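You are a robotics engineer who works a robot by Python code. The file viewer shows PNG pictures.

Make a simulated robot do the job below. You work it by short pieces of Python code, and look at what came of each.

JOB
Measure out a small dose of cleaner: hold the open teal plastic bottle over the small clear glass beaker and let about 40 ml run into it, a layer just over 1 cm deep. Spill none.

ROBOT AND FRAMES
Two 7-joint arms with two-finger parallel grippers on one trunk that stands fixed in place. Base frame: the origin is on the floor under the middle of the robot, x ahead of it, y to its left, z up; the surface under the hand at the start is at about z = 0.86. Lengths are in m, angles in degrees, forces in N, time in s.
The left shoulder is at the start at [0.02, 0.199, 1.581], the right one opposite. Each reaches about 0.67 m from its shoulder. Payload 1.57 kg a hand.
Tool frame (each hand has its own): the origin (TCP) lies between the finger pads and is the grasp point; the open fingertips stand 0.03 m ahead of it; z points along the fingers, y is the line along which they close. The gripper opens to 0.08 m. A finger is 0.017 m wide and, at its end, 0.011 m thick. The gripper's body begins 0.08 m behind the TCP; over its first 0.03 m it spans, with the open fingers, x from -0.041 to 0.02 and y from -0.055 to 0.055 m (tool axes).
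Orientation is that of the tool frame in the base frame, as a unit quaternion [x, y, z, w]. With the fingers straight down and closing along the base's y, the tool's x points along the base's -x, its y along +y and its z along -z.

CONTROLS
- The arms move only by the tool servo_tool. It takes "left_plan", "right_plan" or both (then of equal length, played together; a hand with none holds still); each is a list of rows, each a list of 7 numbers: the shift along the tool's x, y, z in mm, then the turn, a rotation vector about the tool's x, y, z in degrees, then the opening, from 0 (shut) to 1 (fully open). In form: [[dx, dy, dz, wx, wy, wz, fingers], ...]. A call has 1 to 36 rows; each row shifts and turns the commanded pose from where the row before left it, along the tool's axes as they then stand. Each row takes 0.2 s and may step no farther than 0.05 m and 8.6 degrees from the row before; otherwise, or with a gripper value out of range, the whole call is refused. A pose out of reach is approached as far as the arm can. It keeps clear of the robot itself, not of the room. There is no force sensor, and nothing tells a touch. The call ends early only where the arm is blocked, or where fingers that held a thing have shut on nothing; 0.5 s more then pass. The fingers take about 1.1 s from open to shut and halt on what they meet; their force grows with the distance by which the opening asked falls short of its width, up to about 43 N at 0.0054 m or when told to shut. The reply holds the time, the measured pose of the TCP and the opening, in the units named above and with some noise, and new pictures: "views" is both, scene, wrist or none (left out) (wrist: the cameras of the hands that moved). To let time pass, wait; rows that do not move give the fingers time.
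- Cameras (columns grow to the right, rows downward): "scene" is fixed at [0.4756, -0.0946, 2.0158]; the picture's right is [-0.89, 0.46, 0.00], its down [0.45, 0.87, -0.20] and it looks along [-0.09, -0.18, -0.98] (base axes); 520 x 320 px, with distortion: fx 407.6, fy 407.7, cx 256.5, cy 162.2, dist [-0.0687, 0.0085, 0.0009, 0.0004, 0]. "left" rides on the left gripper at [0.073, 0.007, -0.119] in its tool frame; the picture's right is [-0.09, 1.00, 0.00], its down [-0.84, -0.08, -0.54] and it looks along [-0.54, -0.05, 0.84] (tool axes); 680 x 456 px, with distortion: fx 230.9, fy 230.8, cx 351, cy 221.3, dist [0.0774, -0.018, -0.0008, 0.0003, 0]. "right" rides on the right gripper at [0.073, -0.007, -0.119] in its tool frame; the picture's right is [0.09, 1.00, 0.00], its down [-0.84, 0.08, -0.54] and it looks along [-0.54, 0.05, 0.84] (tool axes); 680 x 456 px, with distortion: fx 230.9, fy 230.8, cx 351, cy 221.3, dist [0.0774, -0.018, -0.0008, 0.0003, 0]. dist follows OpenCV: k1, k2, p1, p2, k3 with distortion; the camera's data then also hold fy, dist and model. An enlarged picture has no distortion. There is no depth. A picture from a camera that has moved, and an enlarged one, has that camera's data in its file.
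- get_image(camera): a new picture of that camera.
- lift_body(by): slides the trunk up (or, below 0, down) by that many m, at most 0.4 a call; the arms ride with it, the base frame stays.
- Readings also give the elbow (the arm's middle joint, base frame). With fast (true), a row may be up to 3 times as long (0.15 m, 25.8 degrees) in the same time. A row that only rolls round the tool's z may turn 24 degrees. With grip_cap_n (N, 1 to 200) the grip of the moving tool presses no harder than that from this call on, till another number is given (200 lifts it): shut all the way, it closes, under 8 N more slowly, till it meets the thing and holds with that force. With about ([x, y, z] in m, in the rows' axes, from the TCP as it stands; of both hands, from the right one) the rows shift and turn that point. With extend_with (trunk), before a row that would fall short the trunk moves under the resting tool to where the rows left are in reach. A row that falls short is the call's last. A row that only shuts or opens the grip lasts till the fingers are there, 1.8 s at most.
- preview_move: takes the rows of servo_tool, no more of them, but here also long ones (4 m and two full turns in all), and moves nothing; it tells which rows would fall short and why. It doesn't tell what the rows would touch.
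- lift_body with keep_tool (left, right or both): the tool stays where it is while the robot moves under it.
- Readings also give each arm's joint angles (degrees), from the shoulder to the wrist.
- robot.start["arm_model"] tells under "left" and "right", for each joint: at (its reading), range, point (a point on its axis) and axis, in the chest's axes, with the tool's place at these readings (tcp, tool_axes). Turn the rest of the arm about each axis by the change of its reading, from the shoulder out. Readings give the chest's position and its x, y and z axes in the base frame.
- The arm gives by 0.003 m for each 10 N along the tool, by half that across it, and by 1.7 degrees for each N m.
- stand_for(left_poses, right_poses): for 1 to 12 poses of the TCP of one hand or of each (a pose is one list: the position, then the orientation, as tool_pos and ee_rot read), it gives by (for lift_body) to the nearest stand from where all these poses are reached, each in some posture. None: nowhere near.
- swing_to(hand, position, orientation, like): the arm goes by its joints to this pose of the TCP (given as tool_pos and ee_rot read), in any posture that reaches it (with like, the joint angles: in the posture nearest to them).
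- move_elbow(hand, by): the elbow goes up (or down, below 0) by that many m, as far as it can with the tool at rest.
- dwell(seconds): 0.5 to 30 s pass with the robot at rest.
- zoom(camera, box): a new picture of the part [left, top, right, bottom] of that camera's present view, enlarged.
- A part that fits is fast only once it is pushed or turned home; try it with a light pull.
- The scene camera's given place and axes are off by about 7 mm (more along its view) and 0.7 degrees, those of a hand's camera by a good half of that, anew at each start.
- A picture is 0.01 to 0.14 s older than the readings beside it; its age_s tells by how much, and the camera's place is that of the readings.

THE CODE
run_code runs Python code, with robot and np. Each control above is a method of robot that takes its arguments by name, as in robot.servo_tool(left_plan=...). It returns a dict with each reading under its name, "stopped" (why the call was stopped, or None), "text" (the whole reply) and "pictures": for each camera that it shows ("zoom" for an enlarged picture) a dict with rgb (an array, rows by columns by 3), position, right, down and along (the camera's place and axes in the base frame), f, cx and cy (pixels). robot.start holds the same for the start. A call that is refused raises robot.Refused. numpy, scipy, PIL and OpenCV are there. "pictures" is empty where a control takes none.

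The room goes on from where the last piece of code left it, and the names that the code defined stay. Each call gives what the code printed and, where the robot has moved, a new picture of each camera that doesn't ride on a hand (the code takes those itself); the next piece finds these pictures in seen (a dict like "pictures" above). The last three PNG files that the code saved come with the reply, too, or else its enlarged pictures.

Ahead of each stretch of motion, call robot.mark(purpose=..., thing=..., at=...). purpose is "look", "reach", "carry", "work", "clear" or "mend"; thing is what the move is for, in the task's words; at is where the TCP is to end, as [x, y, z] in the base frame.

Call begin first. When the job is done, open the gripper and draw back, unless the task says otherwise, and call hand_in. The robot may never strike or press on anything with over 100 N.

Request:
begin()

```text
The code runs in /workdir/runs/start0.
t: 0.0
left_tool_pos: [0.3962, 0.2949, 1.2962]
left_ee_rot: [0.001, 1.0, 0.0, 0.0]
left_finger_gap: 0.0799
left_joint angles: [62.9, 47.6, -63.2, 75.4, 71.2, -91.2, 23.3]
left_elbow: [0.1849, 0.3608, 1.5097]
right_tool_pos: [0.2383, -0.2827, 1.2273]
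right_ee_rot: [0.001, 1.0, 0.0, -0.001]
right_finger_gap: 0.0798
right_joint angles: [5.5, 62.0, -27.5, 120.3, 55.5, -87.7, 39.3]
right_elbow: [0.0537, -0.4043, 1.4594]
trunk travel left (down, up): [-0.956, 0.284]
chest position: [-0.0007, 0.0005, 1.5807]
chest axes: [[1.0, 0.0, 0.0], [0.0, 1.0, 0.0], [0.0, 0.0, 1.0]]
at 0 s; pictures: scene
```

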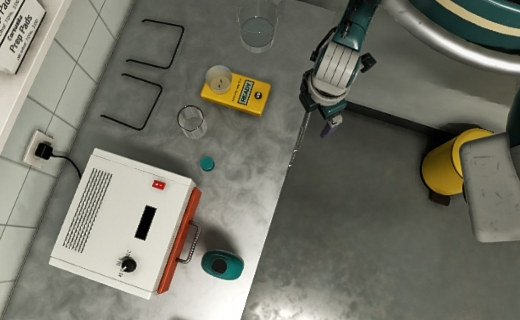

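```python
from PIL import Image
import cv2, json
print(robot.start.keys())
print({k:v for k,v in robot.start['pictures']['scene'].items() if k!='rgb'})
print(robot.start['arm_model'])
def save(p,n,s=1):
    im=Image.fromarray(p['rgb'])
    if s!=1: im=im.resize((int(im.width*s),int(im.height*s)),Image.LANCZOS)
    im.save(n)
P={}
for c in ['scene','left','right']:
    r=robot.get_image(camera=c); P[c]=r['pictures'][c]; save(P[c],c+'0.png',2)
    print({k:v for k,v in P[c].items() if k!='rgb'})
```

```text
dict_keys(['stopped', 'text', 't', 'left_tool_pos', 'left_ee_rot', 'left_finger_gap', 'left_joint angles', 'left_elbow', 'right_tool_pos', 'right_ee_rot', 'right_finger_gap', 'right_joint angles', 'right_elbow', 'trunk travel left (down, up)', 'chest position', 'chest axes', 'pictures', 'arm_model'])
{'position': array([ 0.4756, -0.0946,  2.0158]), 'right': array([-0.8904,  0.4551,  0.    ]), 'down': array([ 0.4458,  0.8721, -0.2018]), 'along': array([-0.0918, -0.1797, -0.9794]), 'f': 407.6, 'cx': 256.5, 'cy': 162.2, 'fy': 407.7, 'dist': array([-0.0687,  0.0085,  0.0009,  0.0004,  0.    ]), 'model': 'radial', 'age_s': 0.051}
{'left': {'at': [62.92, 47.61, -63.18, 75.36, 71.18, -91.19, 23.3], 'range': [[-66.0, 170.0], [-23.0, 147.0], [-147.0, 147.0], [2.0, 144.0], [-164.0, 164.0], [-115.0, 115.0], [-172.0, 172.0]], 'point': [[0.02, 0.1378, 0.0], [0.02, 0.1989, 0.0], [0.0631, 0.2519, -0.022], [0.1843, 0.3598, -0.0708], [0.2592, 0.3546, -0.0777], [0.3971, 0.2952, -0.0746], [0.3971, 0.2952, -0.1296]], 'axis': [[0.0, -1.0, 0.0], [0.4552, 0.0, 0.8904], [-0.6003, -0.7386, 0.3069], [-0.1095, -0.3042, -0.9463], [-0.9183, 0.3954, -0.0208], [-0.3955, -0.9185, 0.0001], [-0.0001, 0.0001, 1.0]], 'slides': [False, False, False, False, False, False, False], 'tcp': [0.3971, 0.2952, -0.2846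], 'tool_axes': [[-1.0, -0.0001, -0.0001], [-0.0001, 1.0, -0.0001], [0.0001, -0.0001, -1.0]]}, 'right': {'at': [5.51, 61.98, -27.54, 120.32, 55.48, -87.65, 39.28], 'range': [[-66.0, 170.0], [-23.0, 147.0], [-147.0, 147.0], [2.0, 144.0], [-164.0, 164.0], [-115.0, 115.0], [-172.0, 172.0]], 'point': [[0.02, -0.1378, 0.0], [0.02, -0.1989, 0.0], [0.0232, -0.2623, -0.0336], [0.0549, -0.4044, -0.1203], [0.1228, -0.3768, -0.138], [0.2388, -0.2817, -0.1442], [0.2388, -0.2817, -0.1992]], 'axis': [[0.0, -1.0, 0.0], [-0.9954, 0.0, -0.096], [0.0451, -0.8828, -0.4677], [0.3851, -0.4166, 0.8235], [0.773, 0.6331, -0.0411], [0.6337, -0.7736, 0.0005], [0.0002, -0.0005, -1.0]], 'slides': [False, False, False, False, False, False, False], 'tcp': [0.2389, -0.2818, -0.3542], 'tool_axes': [[-1.0, -0.0008, -0.0002], [-0.0008, 1.0, -0.0005], [0.0002, -0.0005, -1.0]]}}
{'position': array([ 0.4756, -0.0946,  2.0158]), 'right': array([-0.8904,  0.4551,  0.    ]), 'down': array([ 0.4458,  0.8721, -0.2018]), 'along': array([-0.0918, -0.1797, -0.9794]), 'f': 407.6, 'cx': 256.5, 'cy': 162.2, 'fy': 407.7, 'dist': array([-0.0687,  0.0085,  0.0009,  0.0004,  0.    ]), 'model': 'radial', 'age_s': 0.051}
{'position': array([0.3235, 0.3023, 1.4149]), 'right': array([ 9.270e-02,  9.957e-01, -3.000e-04]), 'down': array([ 0.8374, -0.0779,  0.5411]), 'along': array([ 0.5387, -0.0505, -0.841 ]), 'f': 230.9, 'cx': 351.0, 'cy': 221.3, 'fy': 230.8, 'dist': array([ 0.0774, -0.018 , -0.0008,  0.0003,  0.    ]), 'model': 'radial', 'age_s': 0.027}
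{'position': array([ 0.1662, -0.2899,  1.3459]), 'right': array([-0.093 ,  0.9957, -0.    ]), 'down': array([0.8365, 0.0781, 0.5423]), 'along': array([ 0.5399,  0.0503, -0.8402]), 'f': 230.9, 'cx': 351.0, 'cy': 221.3, 'fy': 230.8, 'dist': array([ 0.0774, -0.018 , -0.0008,  0.0003,  0.    ]), 'model': 'radial', 'age_s': 0.027}
at 0 s; pictures: scene0.png, left0.png, right0.png
```

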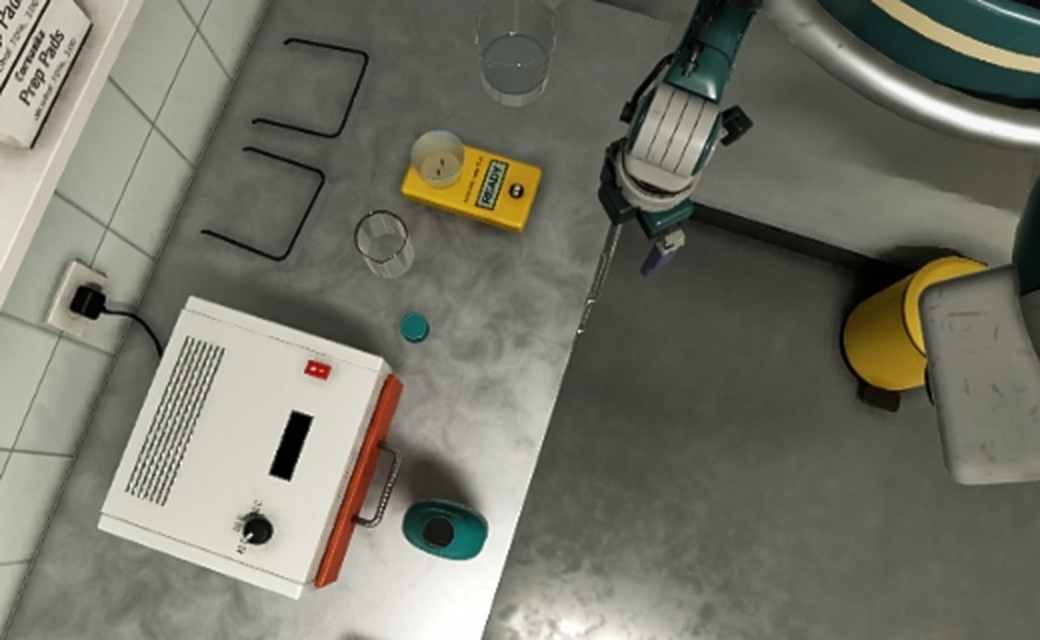

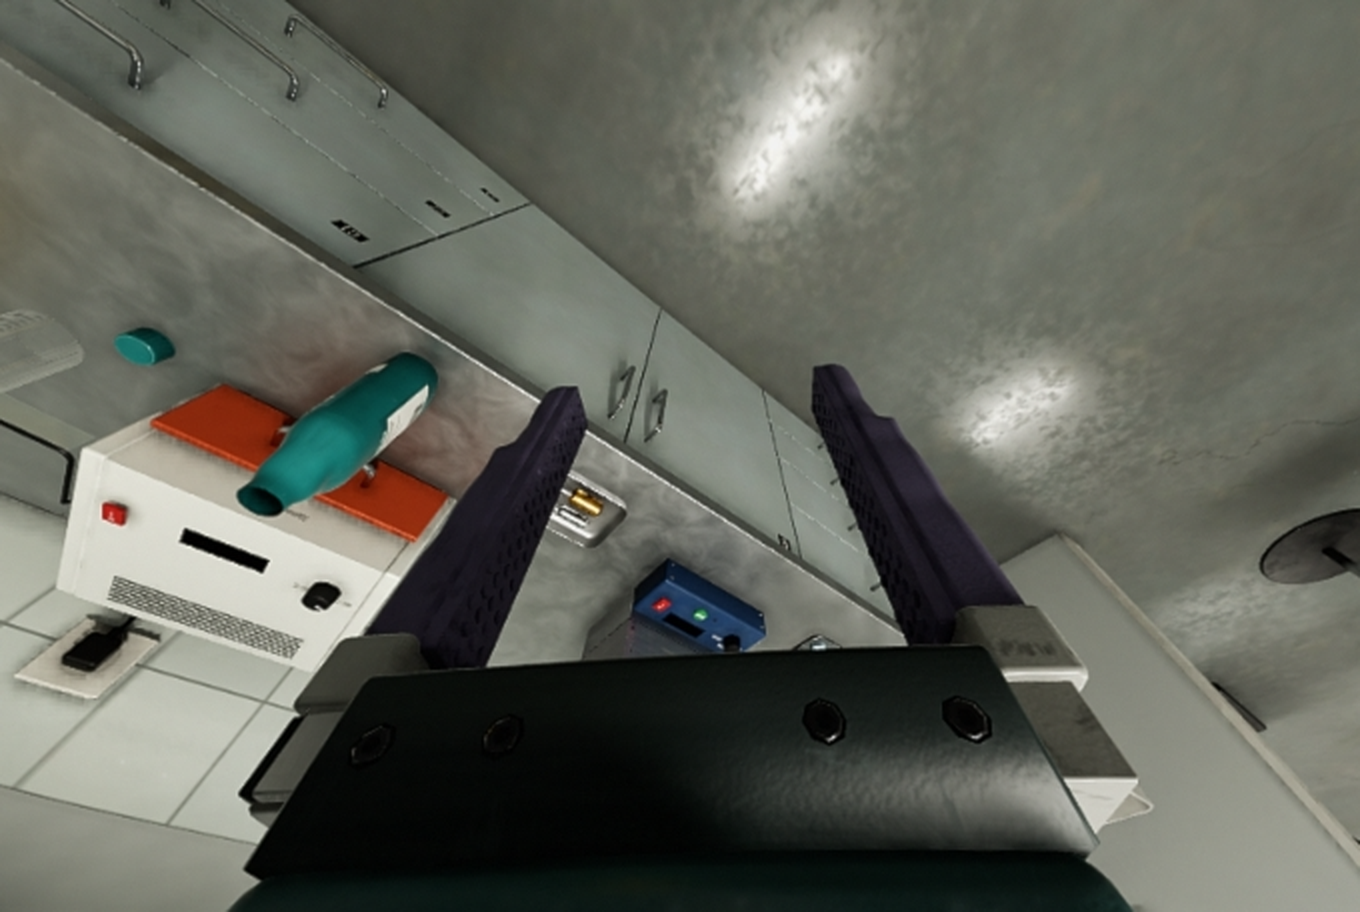

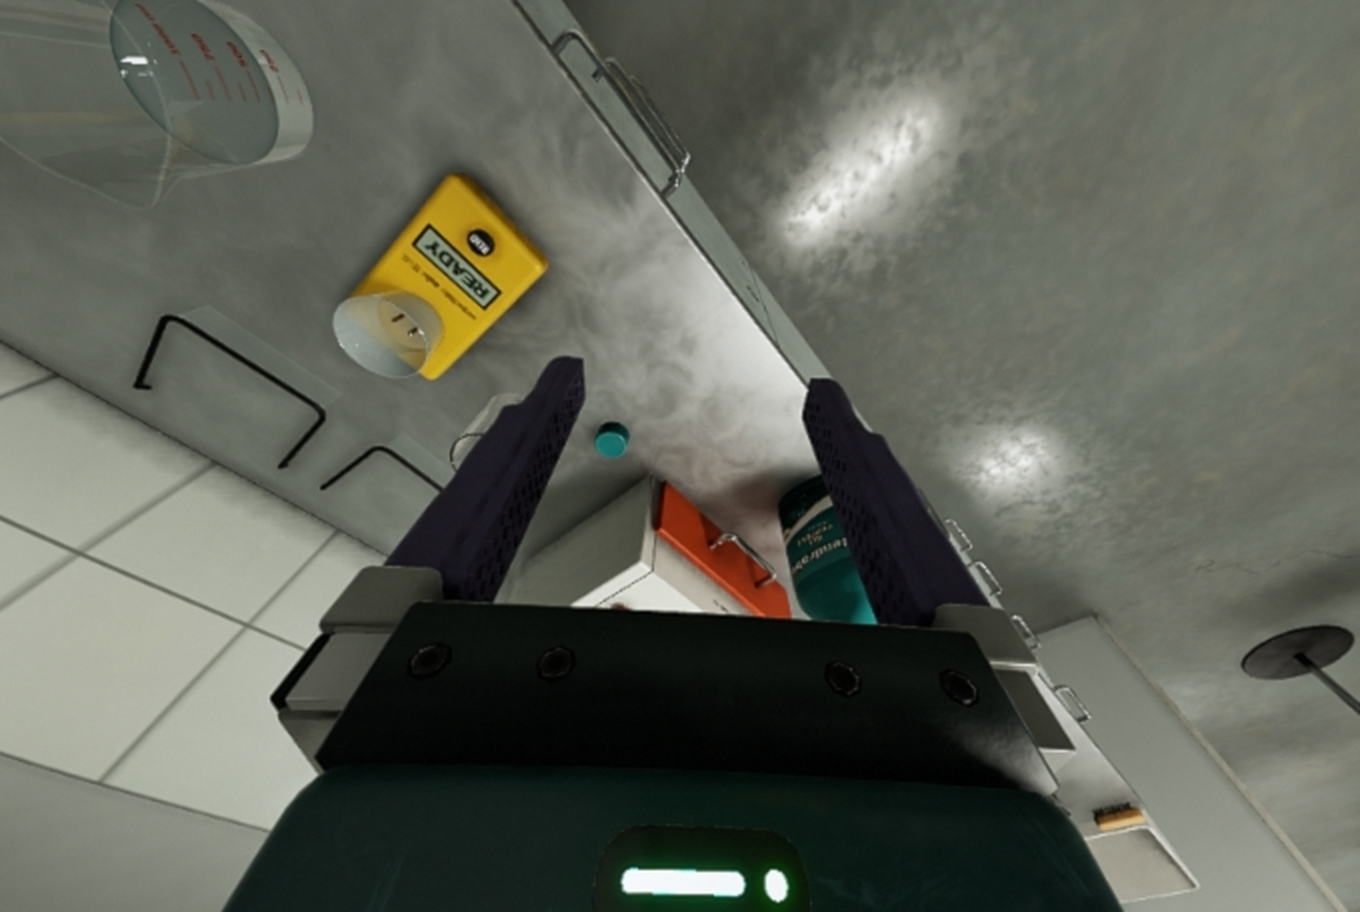

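```python
Z={}
def zoom(cam,box,name,s=1):
    r=robot.zoom(camera=cam,box=list(box)); p=r['pictures']['zoom']; Z[name]=p; save(p,name+'.png',s); 
    print(name,p['rgb'].shape,{k:np.round(v,4) if k!='model' else v for k,v in p.items() if k!='rgb'})
    return p
zoom('scene',[160,90,230,155],'sb')
zoom('scene',[185,230,260,300],'st')
zoom('left',[100,155,240,275],'lt')
```

```text
sb (321, 520, 3) {'position': array([ 0.4756, -0.0946,  2.0158]), 'right': array([-0.8904,  0.4551,  0.    ]), 'down': array([ 0.4458,  0.8721, -0.2018]), 'along': array([-0.0918, -0.1797, -0.9794]), 'f': np.float64(1997.1), 'cx': np.float64(562.9), 'cy': np.float64(356.0), 'age_s': np.float64(0.051)}
st (321, 520, 3) {'position': array([ 0.4756, -0.0946,  2.0158]), 'right': array([-0.8904,  0.4551,  0.    ]), 'down': array([ 0.4458,  0.8721, -0.2018]), 'along': array([-0.0918, -0.1797, -0.9794]), 'f': np.float64(1839.0), 'cx': np.float64(414.8), 'cy': np.float64(-306.5), 'age_s': np.float64(0.051)}
lt (455, 680, 3) {'position': array([0.3235, 0.3023, 1.4149]), 'right': array([ 9.270e-02,  9.957e-01, -3.000e-04]), 'down': array([ 0.8374, -0.0779,  0.5411]), 'along': array([ 0.5387, -0.0505, -0.841 ]), 'f': np.float64(894.3), 'cx': np.float64(1008.5), 'cy': np.float64(251.1), 'age_s': np.float64(0.027)}
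at 0 s; pictures: sb.png, st.png, lt.png
```

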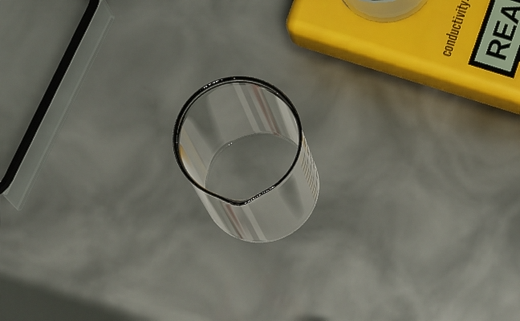

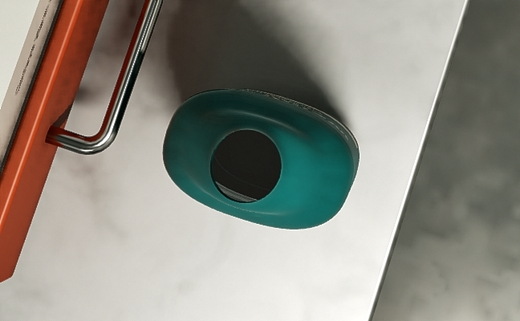

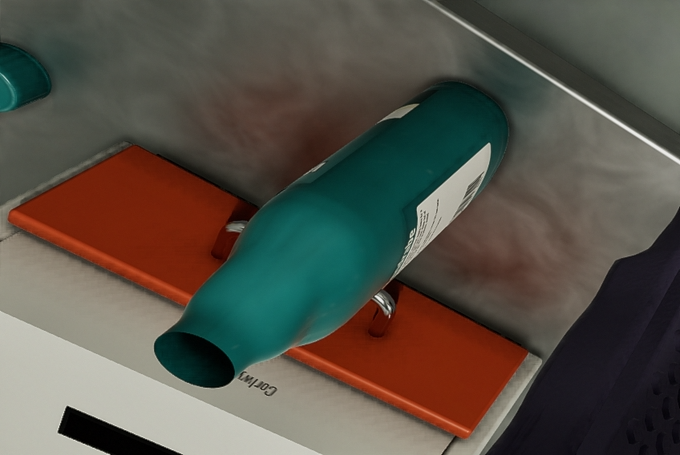

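```python
zoom('left',[0,130,100,210],'lb')
zoom('right',[200,170,330,250],'rb')
zoom('right',[370,225,470,320],'rt')
```

```text
lb (455, 680, 3) {'position': array([0.3235, 0.3023, 1.4149]), 'right': array([ 9.270e-02,  9.957e-01, -3.000e-04]), 'down': array([ 0.8374, -0.0779,  0.5411]), 'along': array([ 0.5387, -0.0505, -0.841 ]), 'f': np.float64(1394.6), 'cx': np.float64(2015.8), 'cy': np.float64(516.2), 'age_s': np.float64(0.027)}
rb (455, 680, 3) {'position': array([ 0.1662, -0.2899,  1.3459]), 'right': array([-0.093 ,  0.9957, -0.    ]), 'down': array([0.8365, 0.0781, 0.5423]), 'along': array([ 0.5399,  0.0503, -0.8402]), 'f': np.float64(1246.6), 'cx': np.float64(793.0), 'cy': np.float64(288.2), 'age_s': np.float64(0.027)}
rt (455, 680, 3) {'position': array([ 0.1662, -0.2899,  1.3459]), 'right': array([-0.093 ,  0.9957, -0.    ]), 'down': array([0.8365, 0.0781, 0.5423]), 'along': array([ 0.5399,  0.0503, -0.8402]), 'f': np.float64(1120.8), 'cx': np.float64(11.1), 'cy': np.float64(-18.1), 'age_s': np.float64(0.027)}
at 0 s; pictures: lb.png, rb.png, rt.png
```

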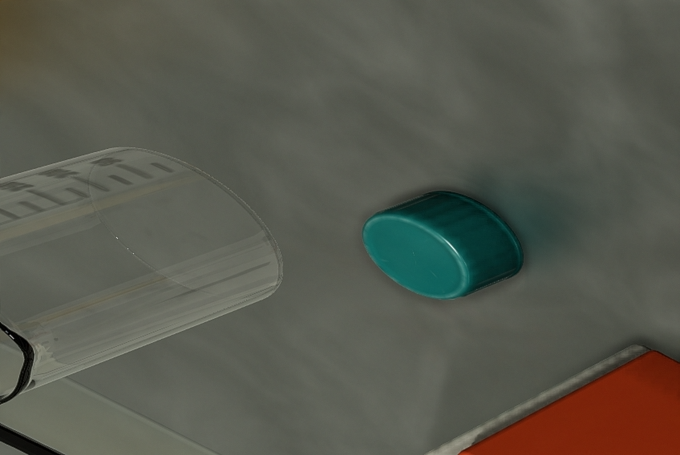

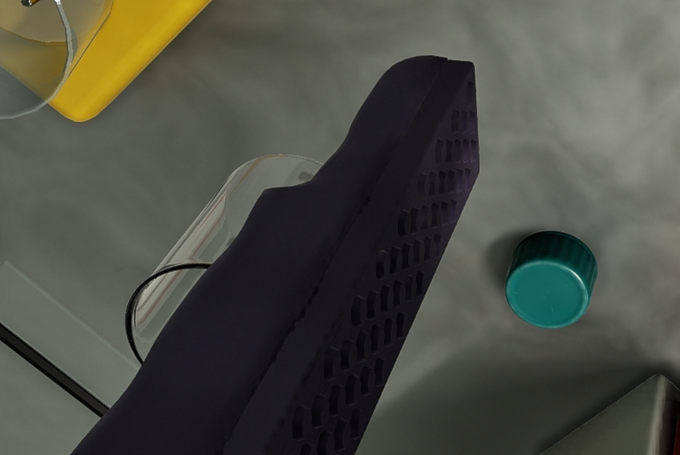

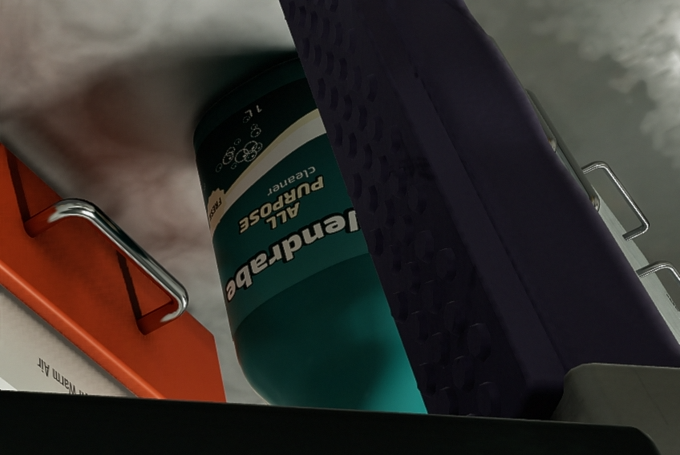

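```python
from scipy.spatial.transform import Rotation as R
from scipy.optimize import least_squares
np.set_printoptions(precision=4,suppress=True,linewidth=160)
def ray(p,u,v):
    if 'dist' in p:
        K=np.array([[p['f'],0,p['cx']],[0,p['fy'],p['cy']],[0,0,1]])
        x,y=cv2.undistortPointsIter(np.array([[[u,v]]],float),K,np.array(p['dist']),None,None,(3,100,1e-9))[0,0] if hasattr(cv2,'undistortPointsIter') else cv2.undistortPoints(np.array([[[u,v]]],float),K,np.array(p['dist']))[0,0]
    else: x=(u-p['cx'])/p['f']; y=(v-p['cy'])/p['f']
    d=x*p['right']+y*p['down']+p['along']; return np.array(p['position']),d/np.linalg.norm(d)
def proj(p,X):
    X=np.atleast_2d(X)-p['position']; z=X@p['along']; x=X@p['right']/z; y=X@p['down']/z
    if 'dist' in p:
        k1,k2,p1,p2,k3=p['dist']; r2=x*x+y*y; g=1+k1*r2+k2*r2*r2
        x,y=x*g+2*p1*x*y+p2*(r2+2*x*x), y*g+p1*(r2+2*y*y)+2*p2*x*y
    return np.c_[p['f']*x+p['cx'],p.get('fy',p['f'])*y+p['cy']]
def onz(p,u,v,z):
    o,d=ray(p,u,v); return o+d*(z-o[2])/d[2]
def tri(*obs):
    A=np.zeros((3,3));b=np.zeros(3);rs=[ray(*o) for o in obs]
    for o,d in rs:
        M=np.eye(3)-np.outer(d,d);A+=M;b+=M@o
    X=np.linalg.solve(A,b)
    return X,[round(np.linalg.norm(np.cross(X-o,d)),4) for o,d in rs]
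print('mouth',tri((Z['st'],245.5,166),(Z['lt'],194.5,359.5)))
print('cap',tri((P['scene'],207,163.5),(Z['lb'],416,256),(Z['rb'],547,293)))
print('cap LR',tri((Z['lb'],416,256),(Z['rb'],547,293)))
for z in [.86,.87]:
    print('beaker base',onz(Z['sb'],263,187,z),onz(Z['lb'],186,222,z))
for z in [.94,.95,.96]:
    print('beaker top',onz(Z['sb'],238,140,z), onz(Z['sb'],174,140,z)-onz(Z['sb'],303,140,z))
print('edge',[onz(Z['st'],u,v,.86) for u,v in [(467,0),(373,320)]])
print('edge',[onz(Z['lt'],u,v,.86) for u,v in [(430,0),(679,161)]])
zoom('scene',[178,103,210,140],'sb2',2)
zoom('scene',[195,243,250,285],'st2',2)
zoom('left',[60,160,260,300],'lt2',2)
```

```text
mouth (array([ 0.5619, -0.096 ,  1.0933]), [np.float64(0.0081), np.float64(0.0081)])
cap (array([ 0.4879, -0.3712,  0.8713]), [np.float64(0.01), np.float64(0.0072), np.float64(0.0036)])
cap LR (array([ 0.4813, -0.3718,  0.876 ]), [np.float64(0.0002), np.float64(0.0002)])
beaker base [ 0.4806 -0.4811  0.86  ] [ 0.4632 -0.4768  0.86  ]
beaker base [ 0.4806 -0.4778  0.87  ] [ 0.4607 -0.4627  0.87  ]
beaker top [ 0.481  -0.4856  0.94  ] [ 0.0646 -0.033   0.    ]
beaker top [ 0.481 -0.482  0.95 ] [ 0.064  -0.0327  0.    ]
beaker top [ 0.4809 -0.4784  0.96  ] [ 0.0634 -0.0324  0.    ]
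edge [array([ 0.4268, -0.1191,  0.86  ]), array([0.5642, 0.0235, 0.86  ])]
edge [array([ 0.4597, -0.0737,  0.86  ]), array([0.5839, 0.0485, 0.86  ])]
sb2 (321, 520, 3) {'position': array([ 0.4756, -0.0946,  2.0158]), 'right': array([-0.8904,  0.4551,  0.    ]), 'down': array([ 0.4458,  0.8721, -0.2018]), 'along': array([-0.0918, -0.1797, -0.9794]), 'f': np.float64(3517.8), 'cx': np.float64(801.0), 'cy': np.float64(513.0), 'age_s': np.float64(0.051)}
st2 (321, 520, 3) {'position': array([ 0.4756, -0.0946,  2.0158]), 'right': array([-0.8904,  0.4551,  0.    ]), 'down': array([ 0.4458,  0.8721, -0.2018]), 'along': array([-0.0918, -0.1797, -0.9794]), 'f': np.float64(3067.5), 'cx': np.float64(517.3), 'cy': np.float64(-609.3), 'age_s': np.float64(0.051)}
lt2 (455, 680, 3) {'position': array([0.3235, 0.3023, 1.4149]), 'right': array([ 0.0927,  0.9957, -0.0003]), 'down': array([ 0.8374, -0.0779,  0.5411]), 'along': array([ 0.5387, -0.0505, -0.841 ]), 'f': np.float64(763.9), 'cx': np.float64(936.9), 'cy': np.float64(199.4), 'age_s': np.float64(0.027)}
at 0 s; pictures: sb2.png, st2.png, lt2.png
```

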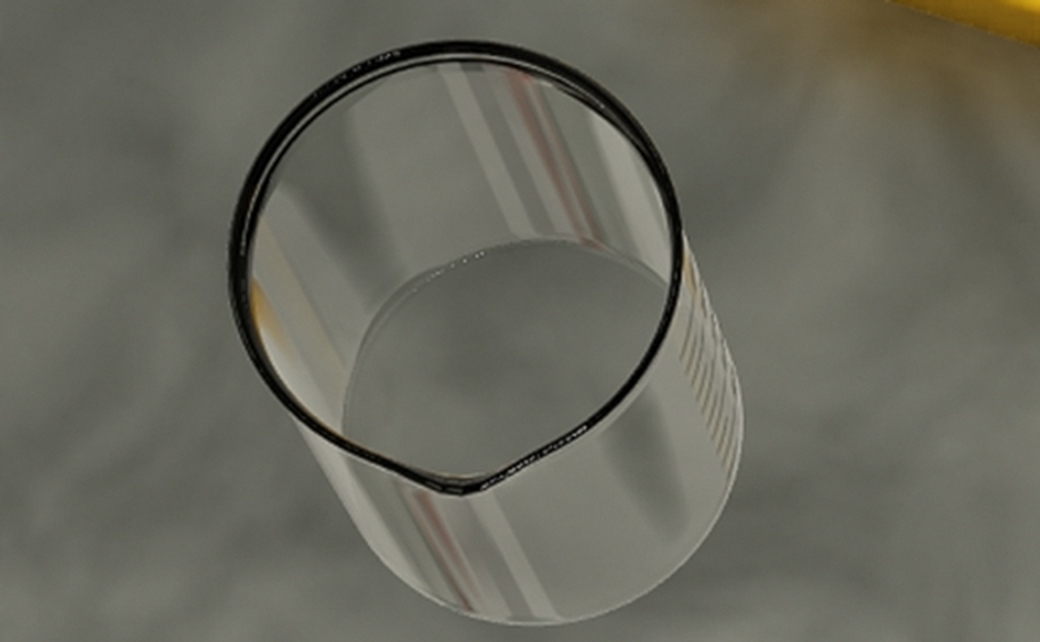

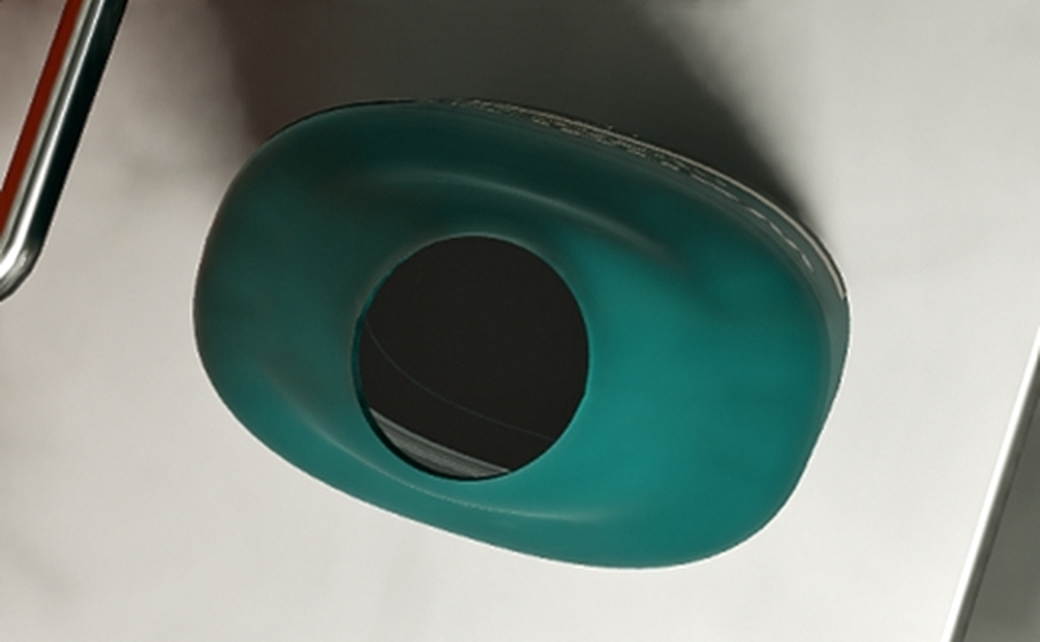

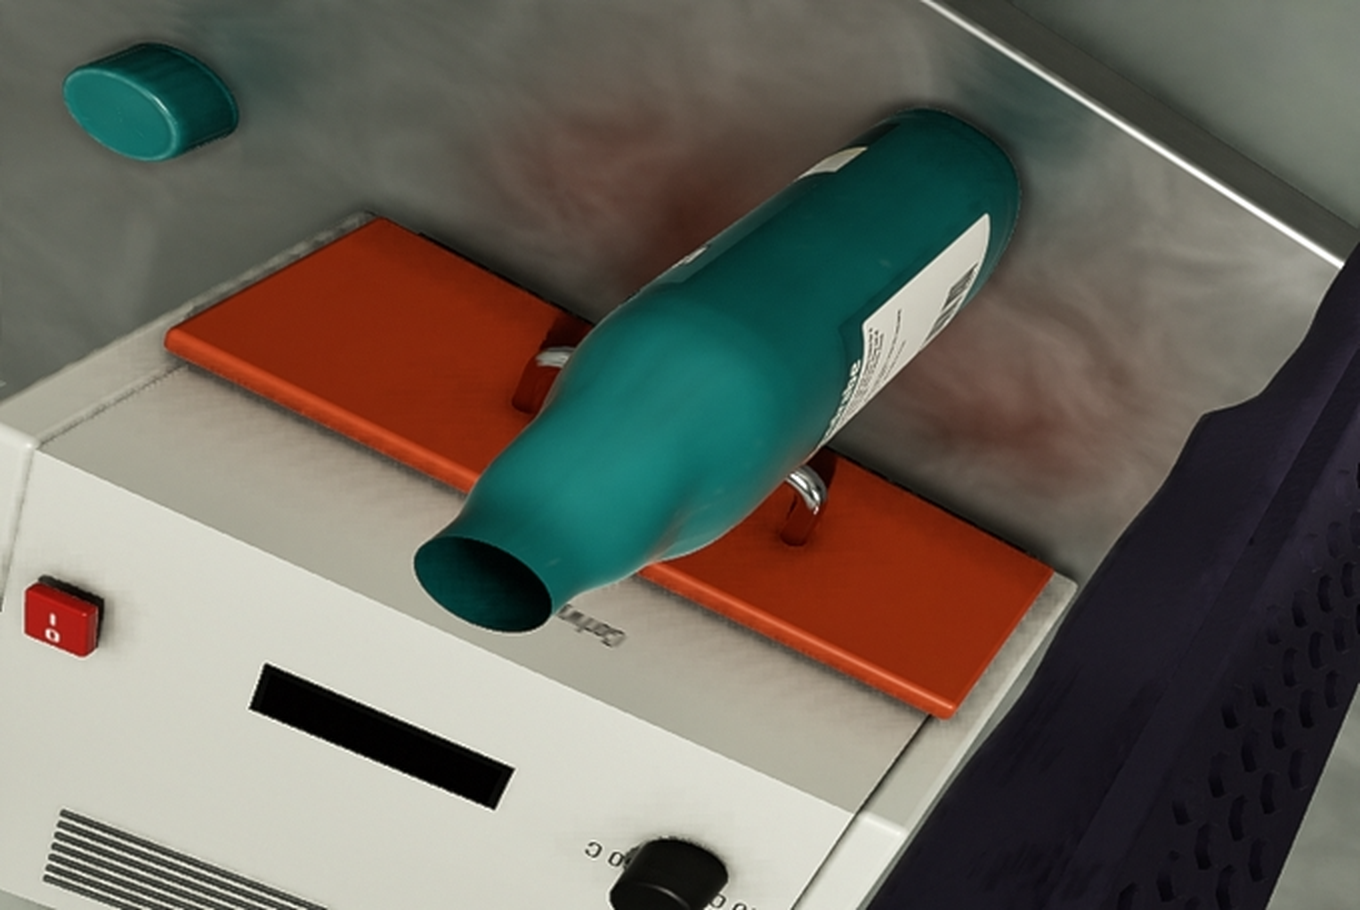

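```python
zoom('scene',[110,150,230,225],'so1',2)
zoom('scene',[100,220,220,300],'so2',2)
zoom('scene',[170,55,280,125],'sm',2)
```

```text
so1 (321, 520, 3) {'position': array([ 0.4756, -0.0946,  2.0158]), 'right': array([-0.8904,  0.4551,  0.    ]), 'down': array([ 0.4458,  0.8721, -0.2018]), 'along': array([-0.0918, -0.1797, -0.9794]), 'f': np.float64(1727.2), 'cx': np.float64(629.8), 'cy': np.float64(52.3), 'age_s': np.float64(0.051)}
so2 (321, 520, 3) {'position': array([ 0.4756, -0.0946,  2.0158]), 'right': array([-0.8904,  0.4551,  0.    ]), 'down': array([ 0.4458,  0.8721, -0.2018]), 'along': array([-0.0918, -0.1797, -0.9794]), 'f': np.float64(1589.4), 'cx': np.float64(642.0), 'cy': np.float64(-225.6), 'age_s': np.float64(0.051)}
sm (321, 520, 3) {'position': array([ 0.4756, -0.0946,  2.0158]), 'right': array([-0.8904,  0.4551,  0.    ]), 'down': array([ 0.4458,  0.8721, -0.2018]), 'along': array([-0.0918, -0.1797, -0.9794]), 'f': np.float64(1843.4), 'cx': np.float64(403.8), 'cy': np.float64(489.1), 'age_s': np.float64(0.051)}
at 0 s; pictures: so1.png, so2.png, sm.png
```

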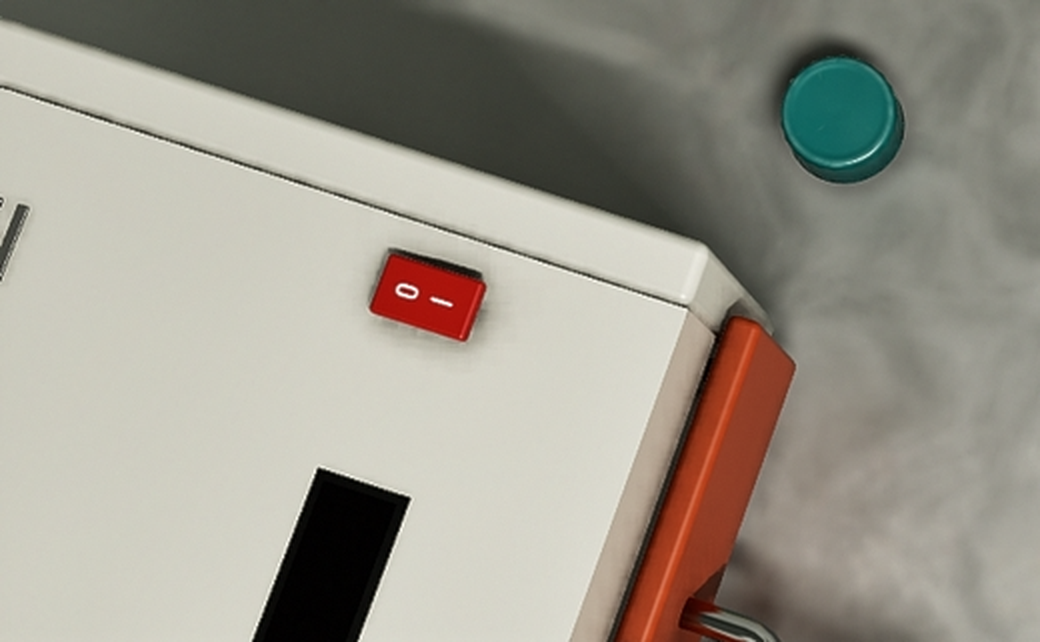

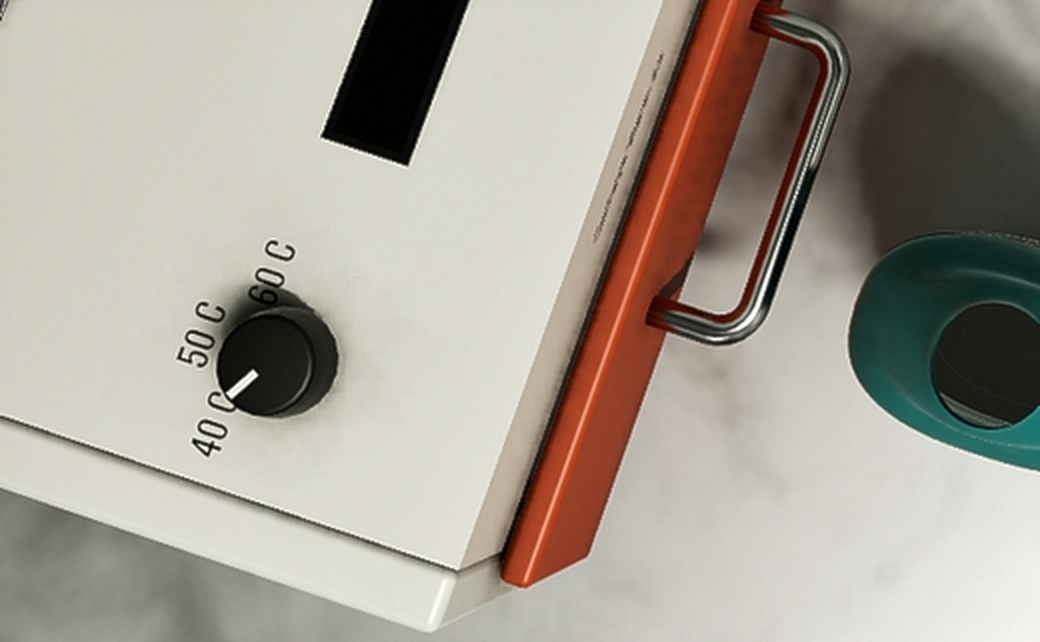

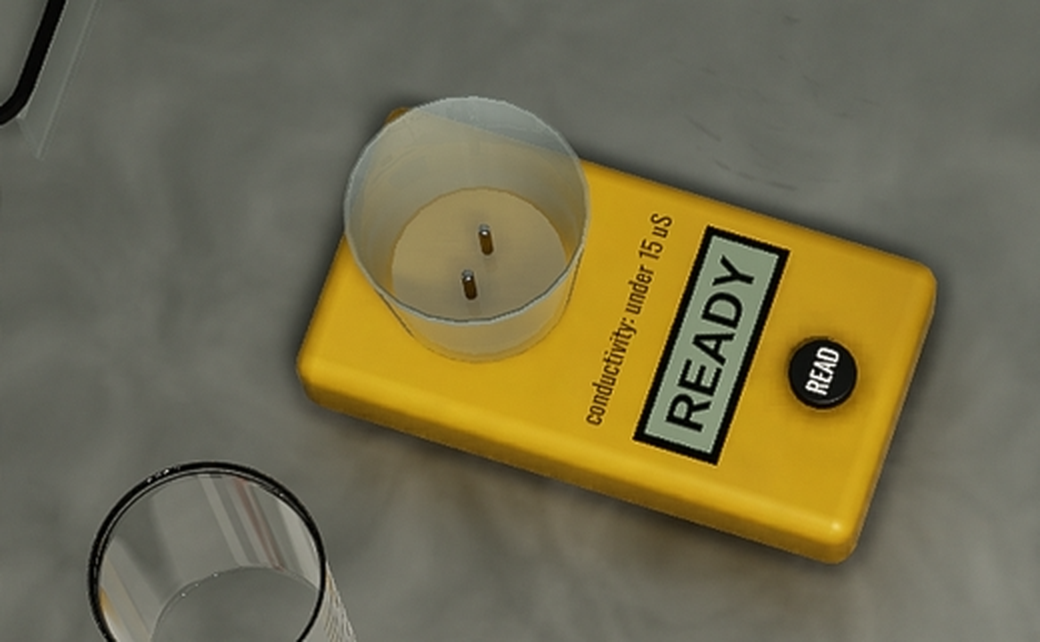

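```python
zoom('right',[140,75,310,200],'rm',2)
zoom('right',[280,200,420,315],'ro',2)
acc=[]
for i in range(8):
    p=robot.zoom(camera='scene',box=[203,254,235,278])['pictures']['zoom']; acc.append(p['rgb'].astype(float))
Z['mouth']=p
a=np.mean(acc,0); a=np.clip((a/110)**0.8*255,0,255).astype(np.uint8)
Image.fromarray(a).resize((1040,642),Image.LANCZOS).save('mouth.png')
print({k:v for k,v in p.items() if k!='rgb'})
```

```text
rm (455, 680, 3) {'position': array([ 0.1662, -0.2899,  1.3459]), 'right': array([-0.093 ,  0.9957, -0.    ]), 'down': array([0.8365, 0.0781, 0.5423]), 'along': array([ 0.5399,  0.0503, -0.8402]), 'f': np.float64(862.5), 'cx': np.float64(790.2), 'cy': np.float64(530.7), 'age_s': np.float64(0.027)}
ro (455, 680, 3) {'position': array([ 0.1662, -0.2899,  1.3459]), 'right': array([-0.093 ,  0.9957, -0.    ]), 'down': array([0.8365, 0.0781, 0.5423]), 'along': array([ 0.5399,  0.0503, -0.8402]), 'f': np.float64(922.7), 'cx': np.float64(343.8), 'cy': np.float64(84.8), 'age_s': np.float64(0.027)}
{'position': array([ 0.4756, -0.0946,  2.0158]), 'right': array([-0.8904,  0.4551,  0.    ]), 'down': array([ 0.4458,  0.8721, -0.2018]), 'along': array([-0.0918, -0.1797, -0.9794]), 'f': 5362.7, 'cx': 756.0, 'cy': -1211.1, 'age_s': 0.051}
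at 0 s; pictures: rm.png, ro.png, mouth.png
```

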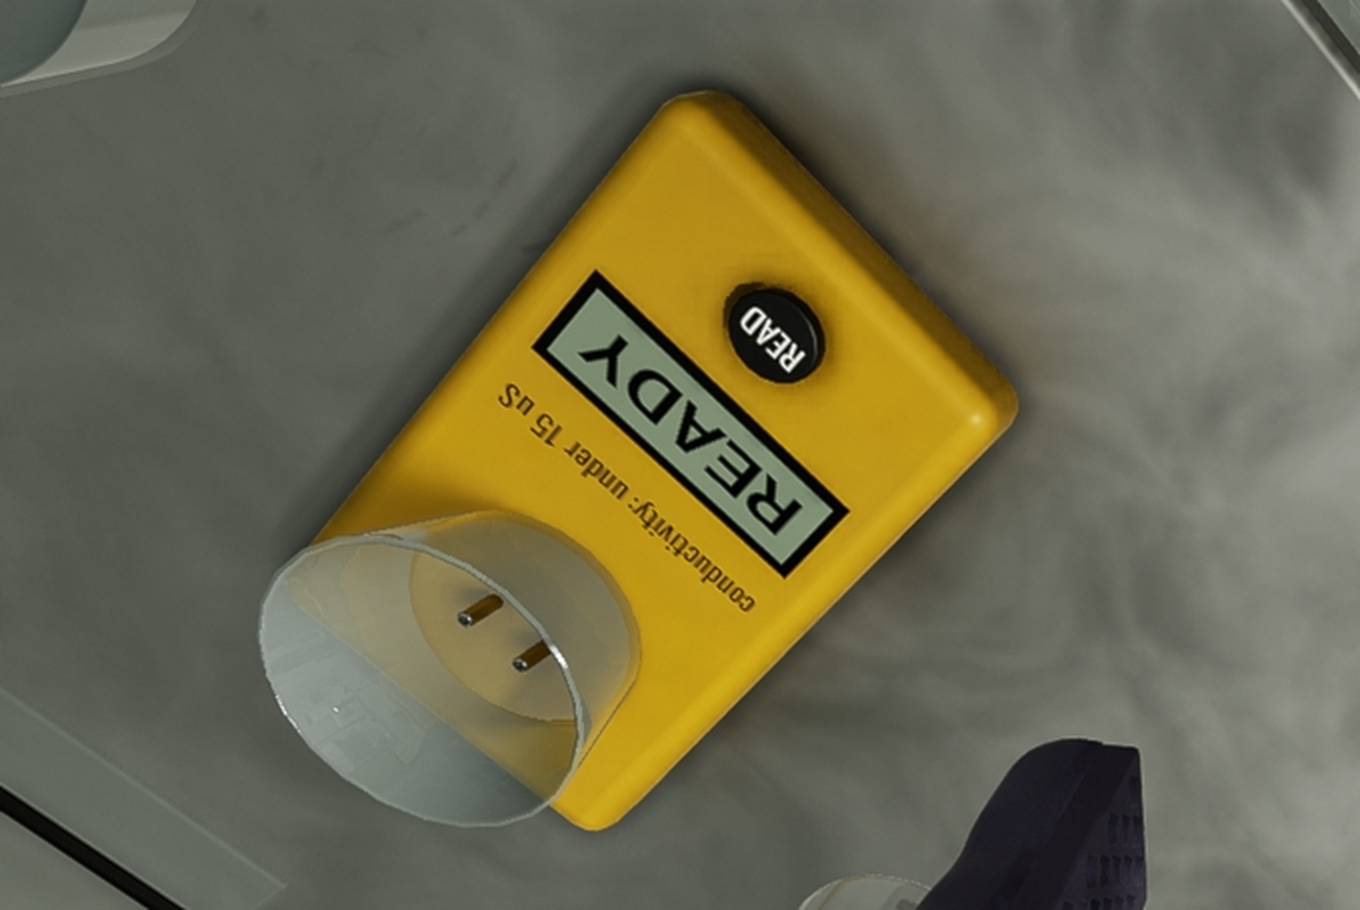

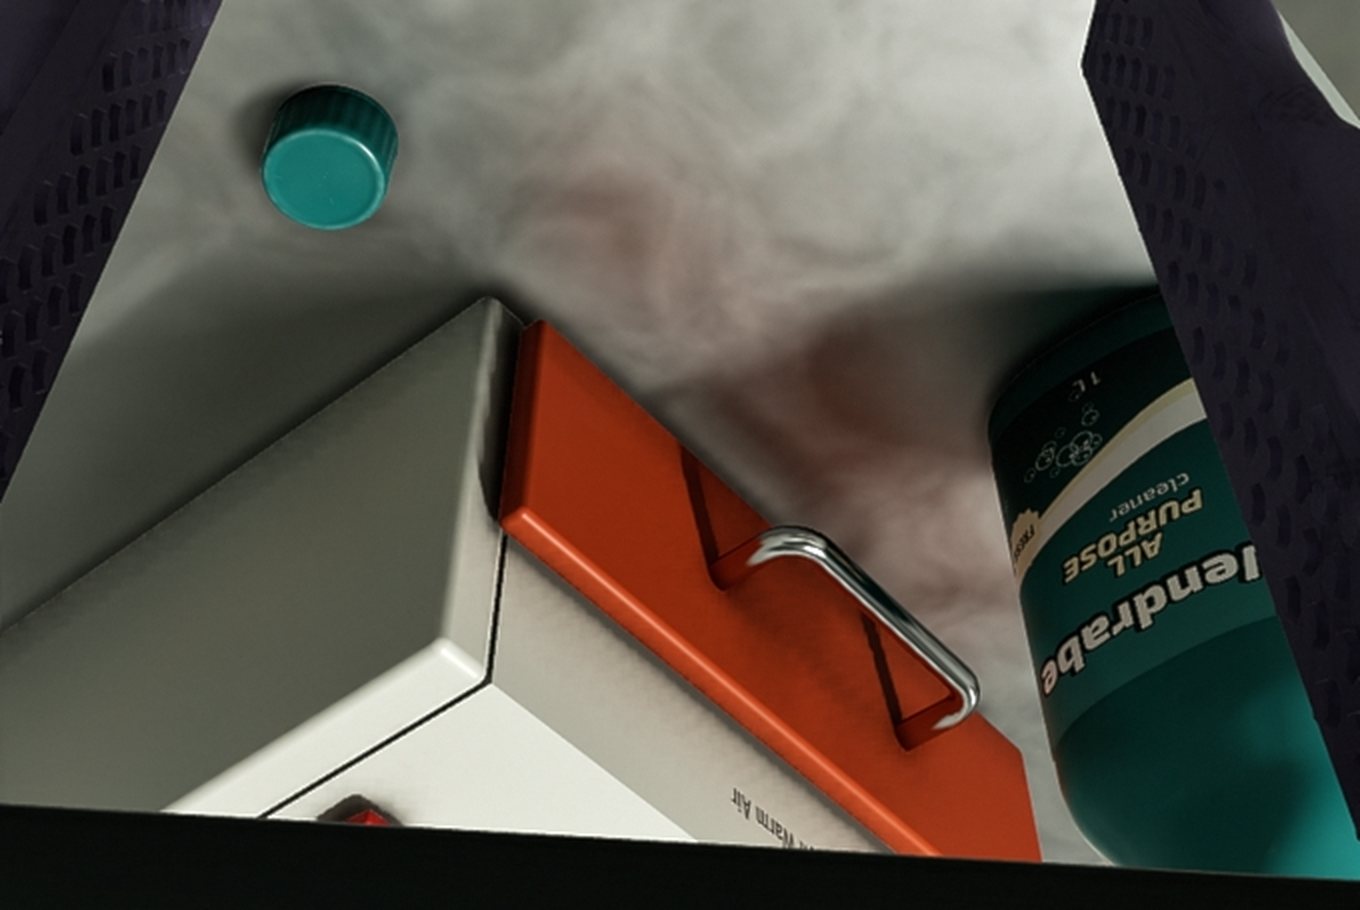

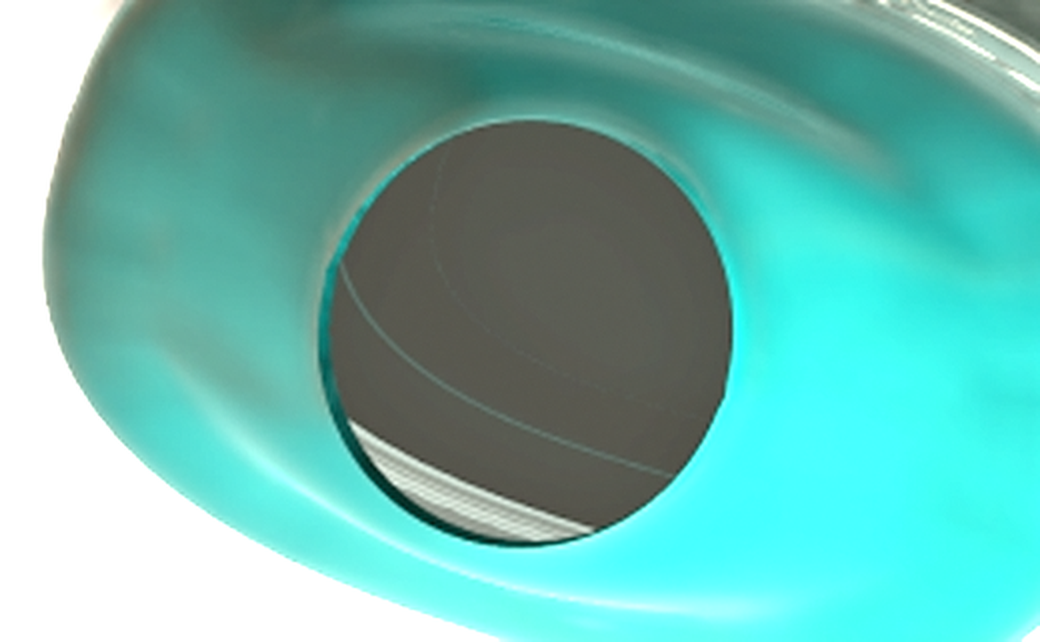

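```python
h=lambda u,v:((u+.5)/2-.5,(v+.5)/2-.5)
# observations: point -> list of (cam, picture, u, v)
OBS={
'cap':[('scene',Z['so1'],*h(839,113)),('left',Z['lt2'],*h(120,111)),('right',Z['ro'],*h(324,178))],
'mouth':[('scene',Z['st2'],*h(471.5,358)),('left',Z['lt2'],*h(484,584))],
'swO':[('scene',Z['so1'],*h(407,292)),('left',Z['lt2'],*h(53,636))],
'd1':[('scene',Z['so1'],*h(411,498)),('left',Z['lt2'],*h(266,662))],
'd2':[('scene',Z['so1'],*h(318,467)),('left',Z['lt2'],*h(248,709))],
'd3':[('scene',Z['so2'],*h(408,166)),('left',Z['lt2'],*h(515,769))],
'd4':[('scene',Z['so2'],*h(321,137)),('left',Z['lt2'],*h(498,810))],
'oc1':[('scene',Z['so1'],*h(686,307)),('left',Z['lt2'],*h(37,449)),('right',Z['ro'],*h(489,682))],
'oc2':[('scene',Z['so2'],*h(457,571)),('left',Z['lt2'],*h(854,814))],
'door1':[('scene',Z['so1'],*h(750,322)),('left',Z['lt2'],*h(170,334)),('right',Z['ro'],*h(520,512))],
'm1':[('scene',Z['sm'],*h(707,225)),('right',Z['rm'],*h(531,347))],
'm2':[('scene',Z['sm'],*h(791,250)),('right',Z['rm'],*h(595,269))],
'm3':[('scene',Z['sm'],*h(717,465)),('right',Z['rm'],*h(850,511))],
'm4':[('scene',Z['sm'],*h(632,439)),('right',Z['rm'],*h(786,579))],
'pin1':[('scene',Z['sm'],*h(484,230)),('right',Z['rm'],*h(465,620))],
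'pin2':[('scene',Z['sm'],*h(467,275)),('right',Z['rm'],*h(520,664))],
}
def corr(p,c):
    # c: 3 shifts and 3 turns in the camera's own axes
    M=np.c_[p['right'],p['down'],p['along']]; q=dict(p)
    q['position']=p['position']+M@c[:3]; M2=M@R.from_rotvec(c[3:]).as_matrix()
    q['right'],q['down'],q['along']=M2.T; return q
cams=['scene','left','right']
def BA(OBS,extra=None):
    names=list(OBS)
    X0=np.array([tri(*[o[1:] for o in OBS[n]])[0] for n in names])
    def res(x):
        C={c:x[6*i:6*i+6] for i,c in enumerate(cams)}; X=dict(zip(names,x[18:].reshape(-1,3))); r=[]
        for n in names:
            for c,p,u,v in OBS[n]:
                r+=list((proj(corr(p,C[c]),X[n])[0]-[u,v])/p['f']/(0.0005 if c=='scene' else 0.0015))
        r+=list(C['scene']/np.r_[.004,.004,.007,[np.radians(.45)]*3])
        for c in cams[1:]: r+=list(C[c]/np.r_[.0025,.0025,.0035,[np.radians(.27)]*3])
        r+=[(X[k][2]-X['d1'][2])/.0005 for k in ['d2','d3','d4']]+[(X['oc1'][2]-X['oc2'][2])/.0005]+[(X[k][2]-X['m1'][2])/.0003 for k in ['m2','m3','m4']]
        if extra: r+=list(extra(C,X))
        return np.array(r)
    s=least_squares(res,np.r_[np.zeros(18),X0.ravel()],x_scale=0.01)
    C={c:s.x[6*i:6*i+6] for i,c in enumerate(cams)}; X=dict(zip(names,s.x[18:].reshape(-1,3)))
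    cov=np.linalg.inv(s.jac.T@s.jac); sd=np.sqrt(np.diag(cov))[18:].reshape(-1,3)
    print('cost',s.cost,len(s.fun))
    for c in cams: print(c,C[c][:3],np.degrees(C[c][3:]))
    for n,e in zip(names,sd): print(n,X[n],e)
    return C,X
C,X=BA(OBS)
S=lambda n:corr(Z[n],C['scene']); L=lambda n:corr(Z[n],C['left']); Rr=lambda n:corr(Z[n],C['right'])
sc=corr(P['scene'],C['scene'])
for z in [.85,.855,.86]:
    print(z,'edge S',[onz(S('st'),u,v,z) for u,v in [(467,0),(373,320)]],'L',[onz(L('lt'),u,v,z) for u,v in [(428,0),(679,161)]])
    print('beaker base',onz(S('sb2'),*h(543,431),z),onz(L('lb'),186,222,z))
for z in [.94,.95,.96]: print('beaker top',onz(S('sb2'),*h(455,260),z))
print('jug base',onz(sc,257,37,.858),'jug rim',onz(sc,257,5,1.02),'cup',onz(S('sm'),*h(468,209),.95))
print('bench corner',onz(sc,335,12,.858),onz(sc,300,1,.858),'skirt',onz(sc,350,110,0),onz(sc,435,138,0))
```

```text
cost 8.103835275145283 95
scene [-0.0003 -0.0018  0.0123] [0.5002 0.2734 0.0322]
left [0.0019 0.0002 0.0002] [ 0.0154  0.0716 -0.1689]
right [-0.001   0.0006 -0.0024] [-0.034  -0.144   0.0413]
cap [ 0.4846 -0.3748  0.8724] [0.0033 0.0037 0.0051]
mouth [ 0.5591 -0.1016  1.0888] [0.0029 0.0024 0.0033]
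swO [ 0.6171 -0.3478  1.0197] [0.0035 0.0033 0.0042]
d1 [ 0.6415 -0.2947  1.012 ] [0.0036 0.0031 0.0042]
d2 [ 0.6616 -0.3151  1.0121] [0.0037 0.0032 0.0042]
d3 [ 0.6994 -0.2368  1.0121] [0.0039 0.003  0.0042]
d4 [ 0.7198 -0.2568  1.0119] [0.004  0.0031 0.0042]
oc1 [ 0.5483 -0.309   1.0113] [0.0032 0.0031 0.004 ]
oc2 [ 0.7345 -0.1218  1.0115] [0.004  0.0027 0.004 ]
door1 [ 0.5365 -0.3067  0.959 ] [0.0032 0.0032 0.0043]
m1 [ 0.2743 -0.5484  0.8843] [0.003  0.005  0.0061]
m2 [ 0.2541 -0.5282  0.8843] [0.0029 0.0048 0.0061]
m3 [ 0.3085 -0.4736  0.8843] [0.003  0.0043 0.0061]
m4 [ 0.3288 -0.4937  0.8843] [0.003  0.0045 0.0061]
pin1 [ 0.3416 -0.5725  0.9013] [0.0031 0.005  0.0058]
pin2 [ 0.3531 -0.5616  0.9003] [0.0031 0.0049 0.0058]
0.85 edge S [array([ 0.4159, -0.1294,  0.85  ]), array([0.5532, 0.0126, 0.85  ])] L [array([ 0.4636, -0.0798,  0.85  ]), array([0.5897, 0.0464, 0.85  ])]
beaker base [ 0.4695 -0.492   0.85  ] [ 0.4686 -0.4892  0.85  ]
0.855 edge S [array([ 0.4161, -0.1293,  0.855 ]), array([0.5528, 0.0121, 0.855 ])] L [array([ 0.4623, -0.0764,  0.855 ]), array([0.5874, 0.0487, 0.855 ])]
beaker base [ 0.4696 -0.4903  0.855 ] [ 0.4674 -0.4822  0.855 ]
0.86 edge S [array([ 0.4164, -0.1291,  0.86  ]), array([0.5525, 0.0116, 0.86  ])] L [array([ 0.4611, -0.073 ,  0.86  ]), array([0.585, 0.051, 0.86 ])]
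beaker base [ 0.4696 -0.4886  0.86  ] [ 0.4661 -0.4752  0.86  ]
beaker top [ 0.4702 -0.4932  0.94  ]
beaker top [ 0.4702 -0.4895  0.95  ]
beaker top [ 0.4703 -0.4858  0.96  ]
jug base [ 0.174  -0.6685  0.858 ] jug rim [ 0.1721 -0.6743  1.02  ] cup [ 0.3488 -0.5599  0.95  ]
bench corner [-0.087  -0.6356  0.858 ] [-0.0066 -0.7202  0.858 ] skirt [-0.2908 -0.5036  0.    ] [-0.6117 -0.1715  0.    ]
at 0 s; pictures: none, as the robot has not moved
```

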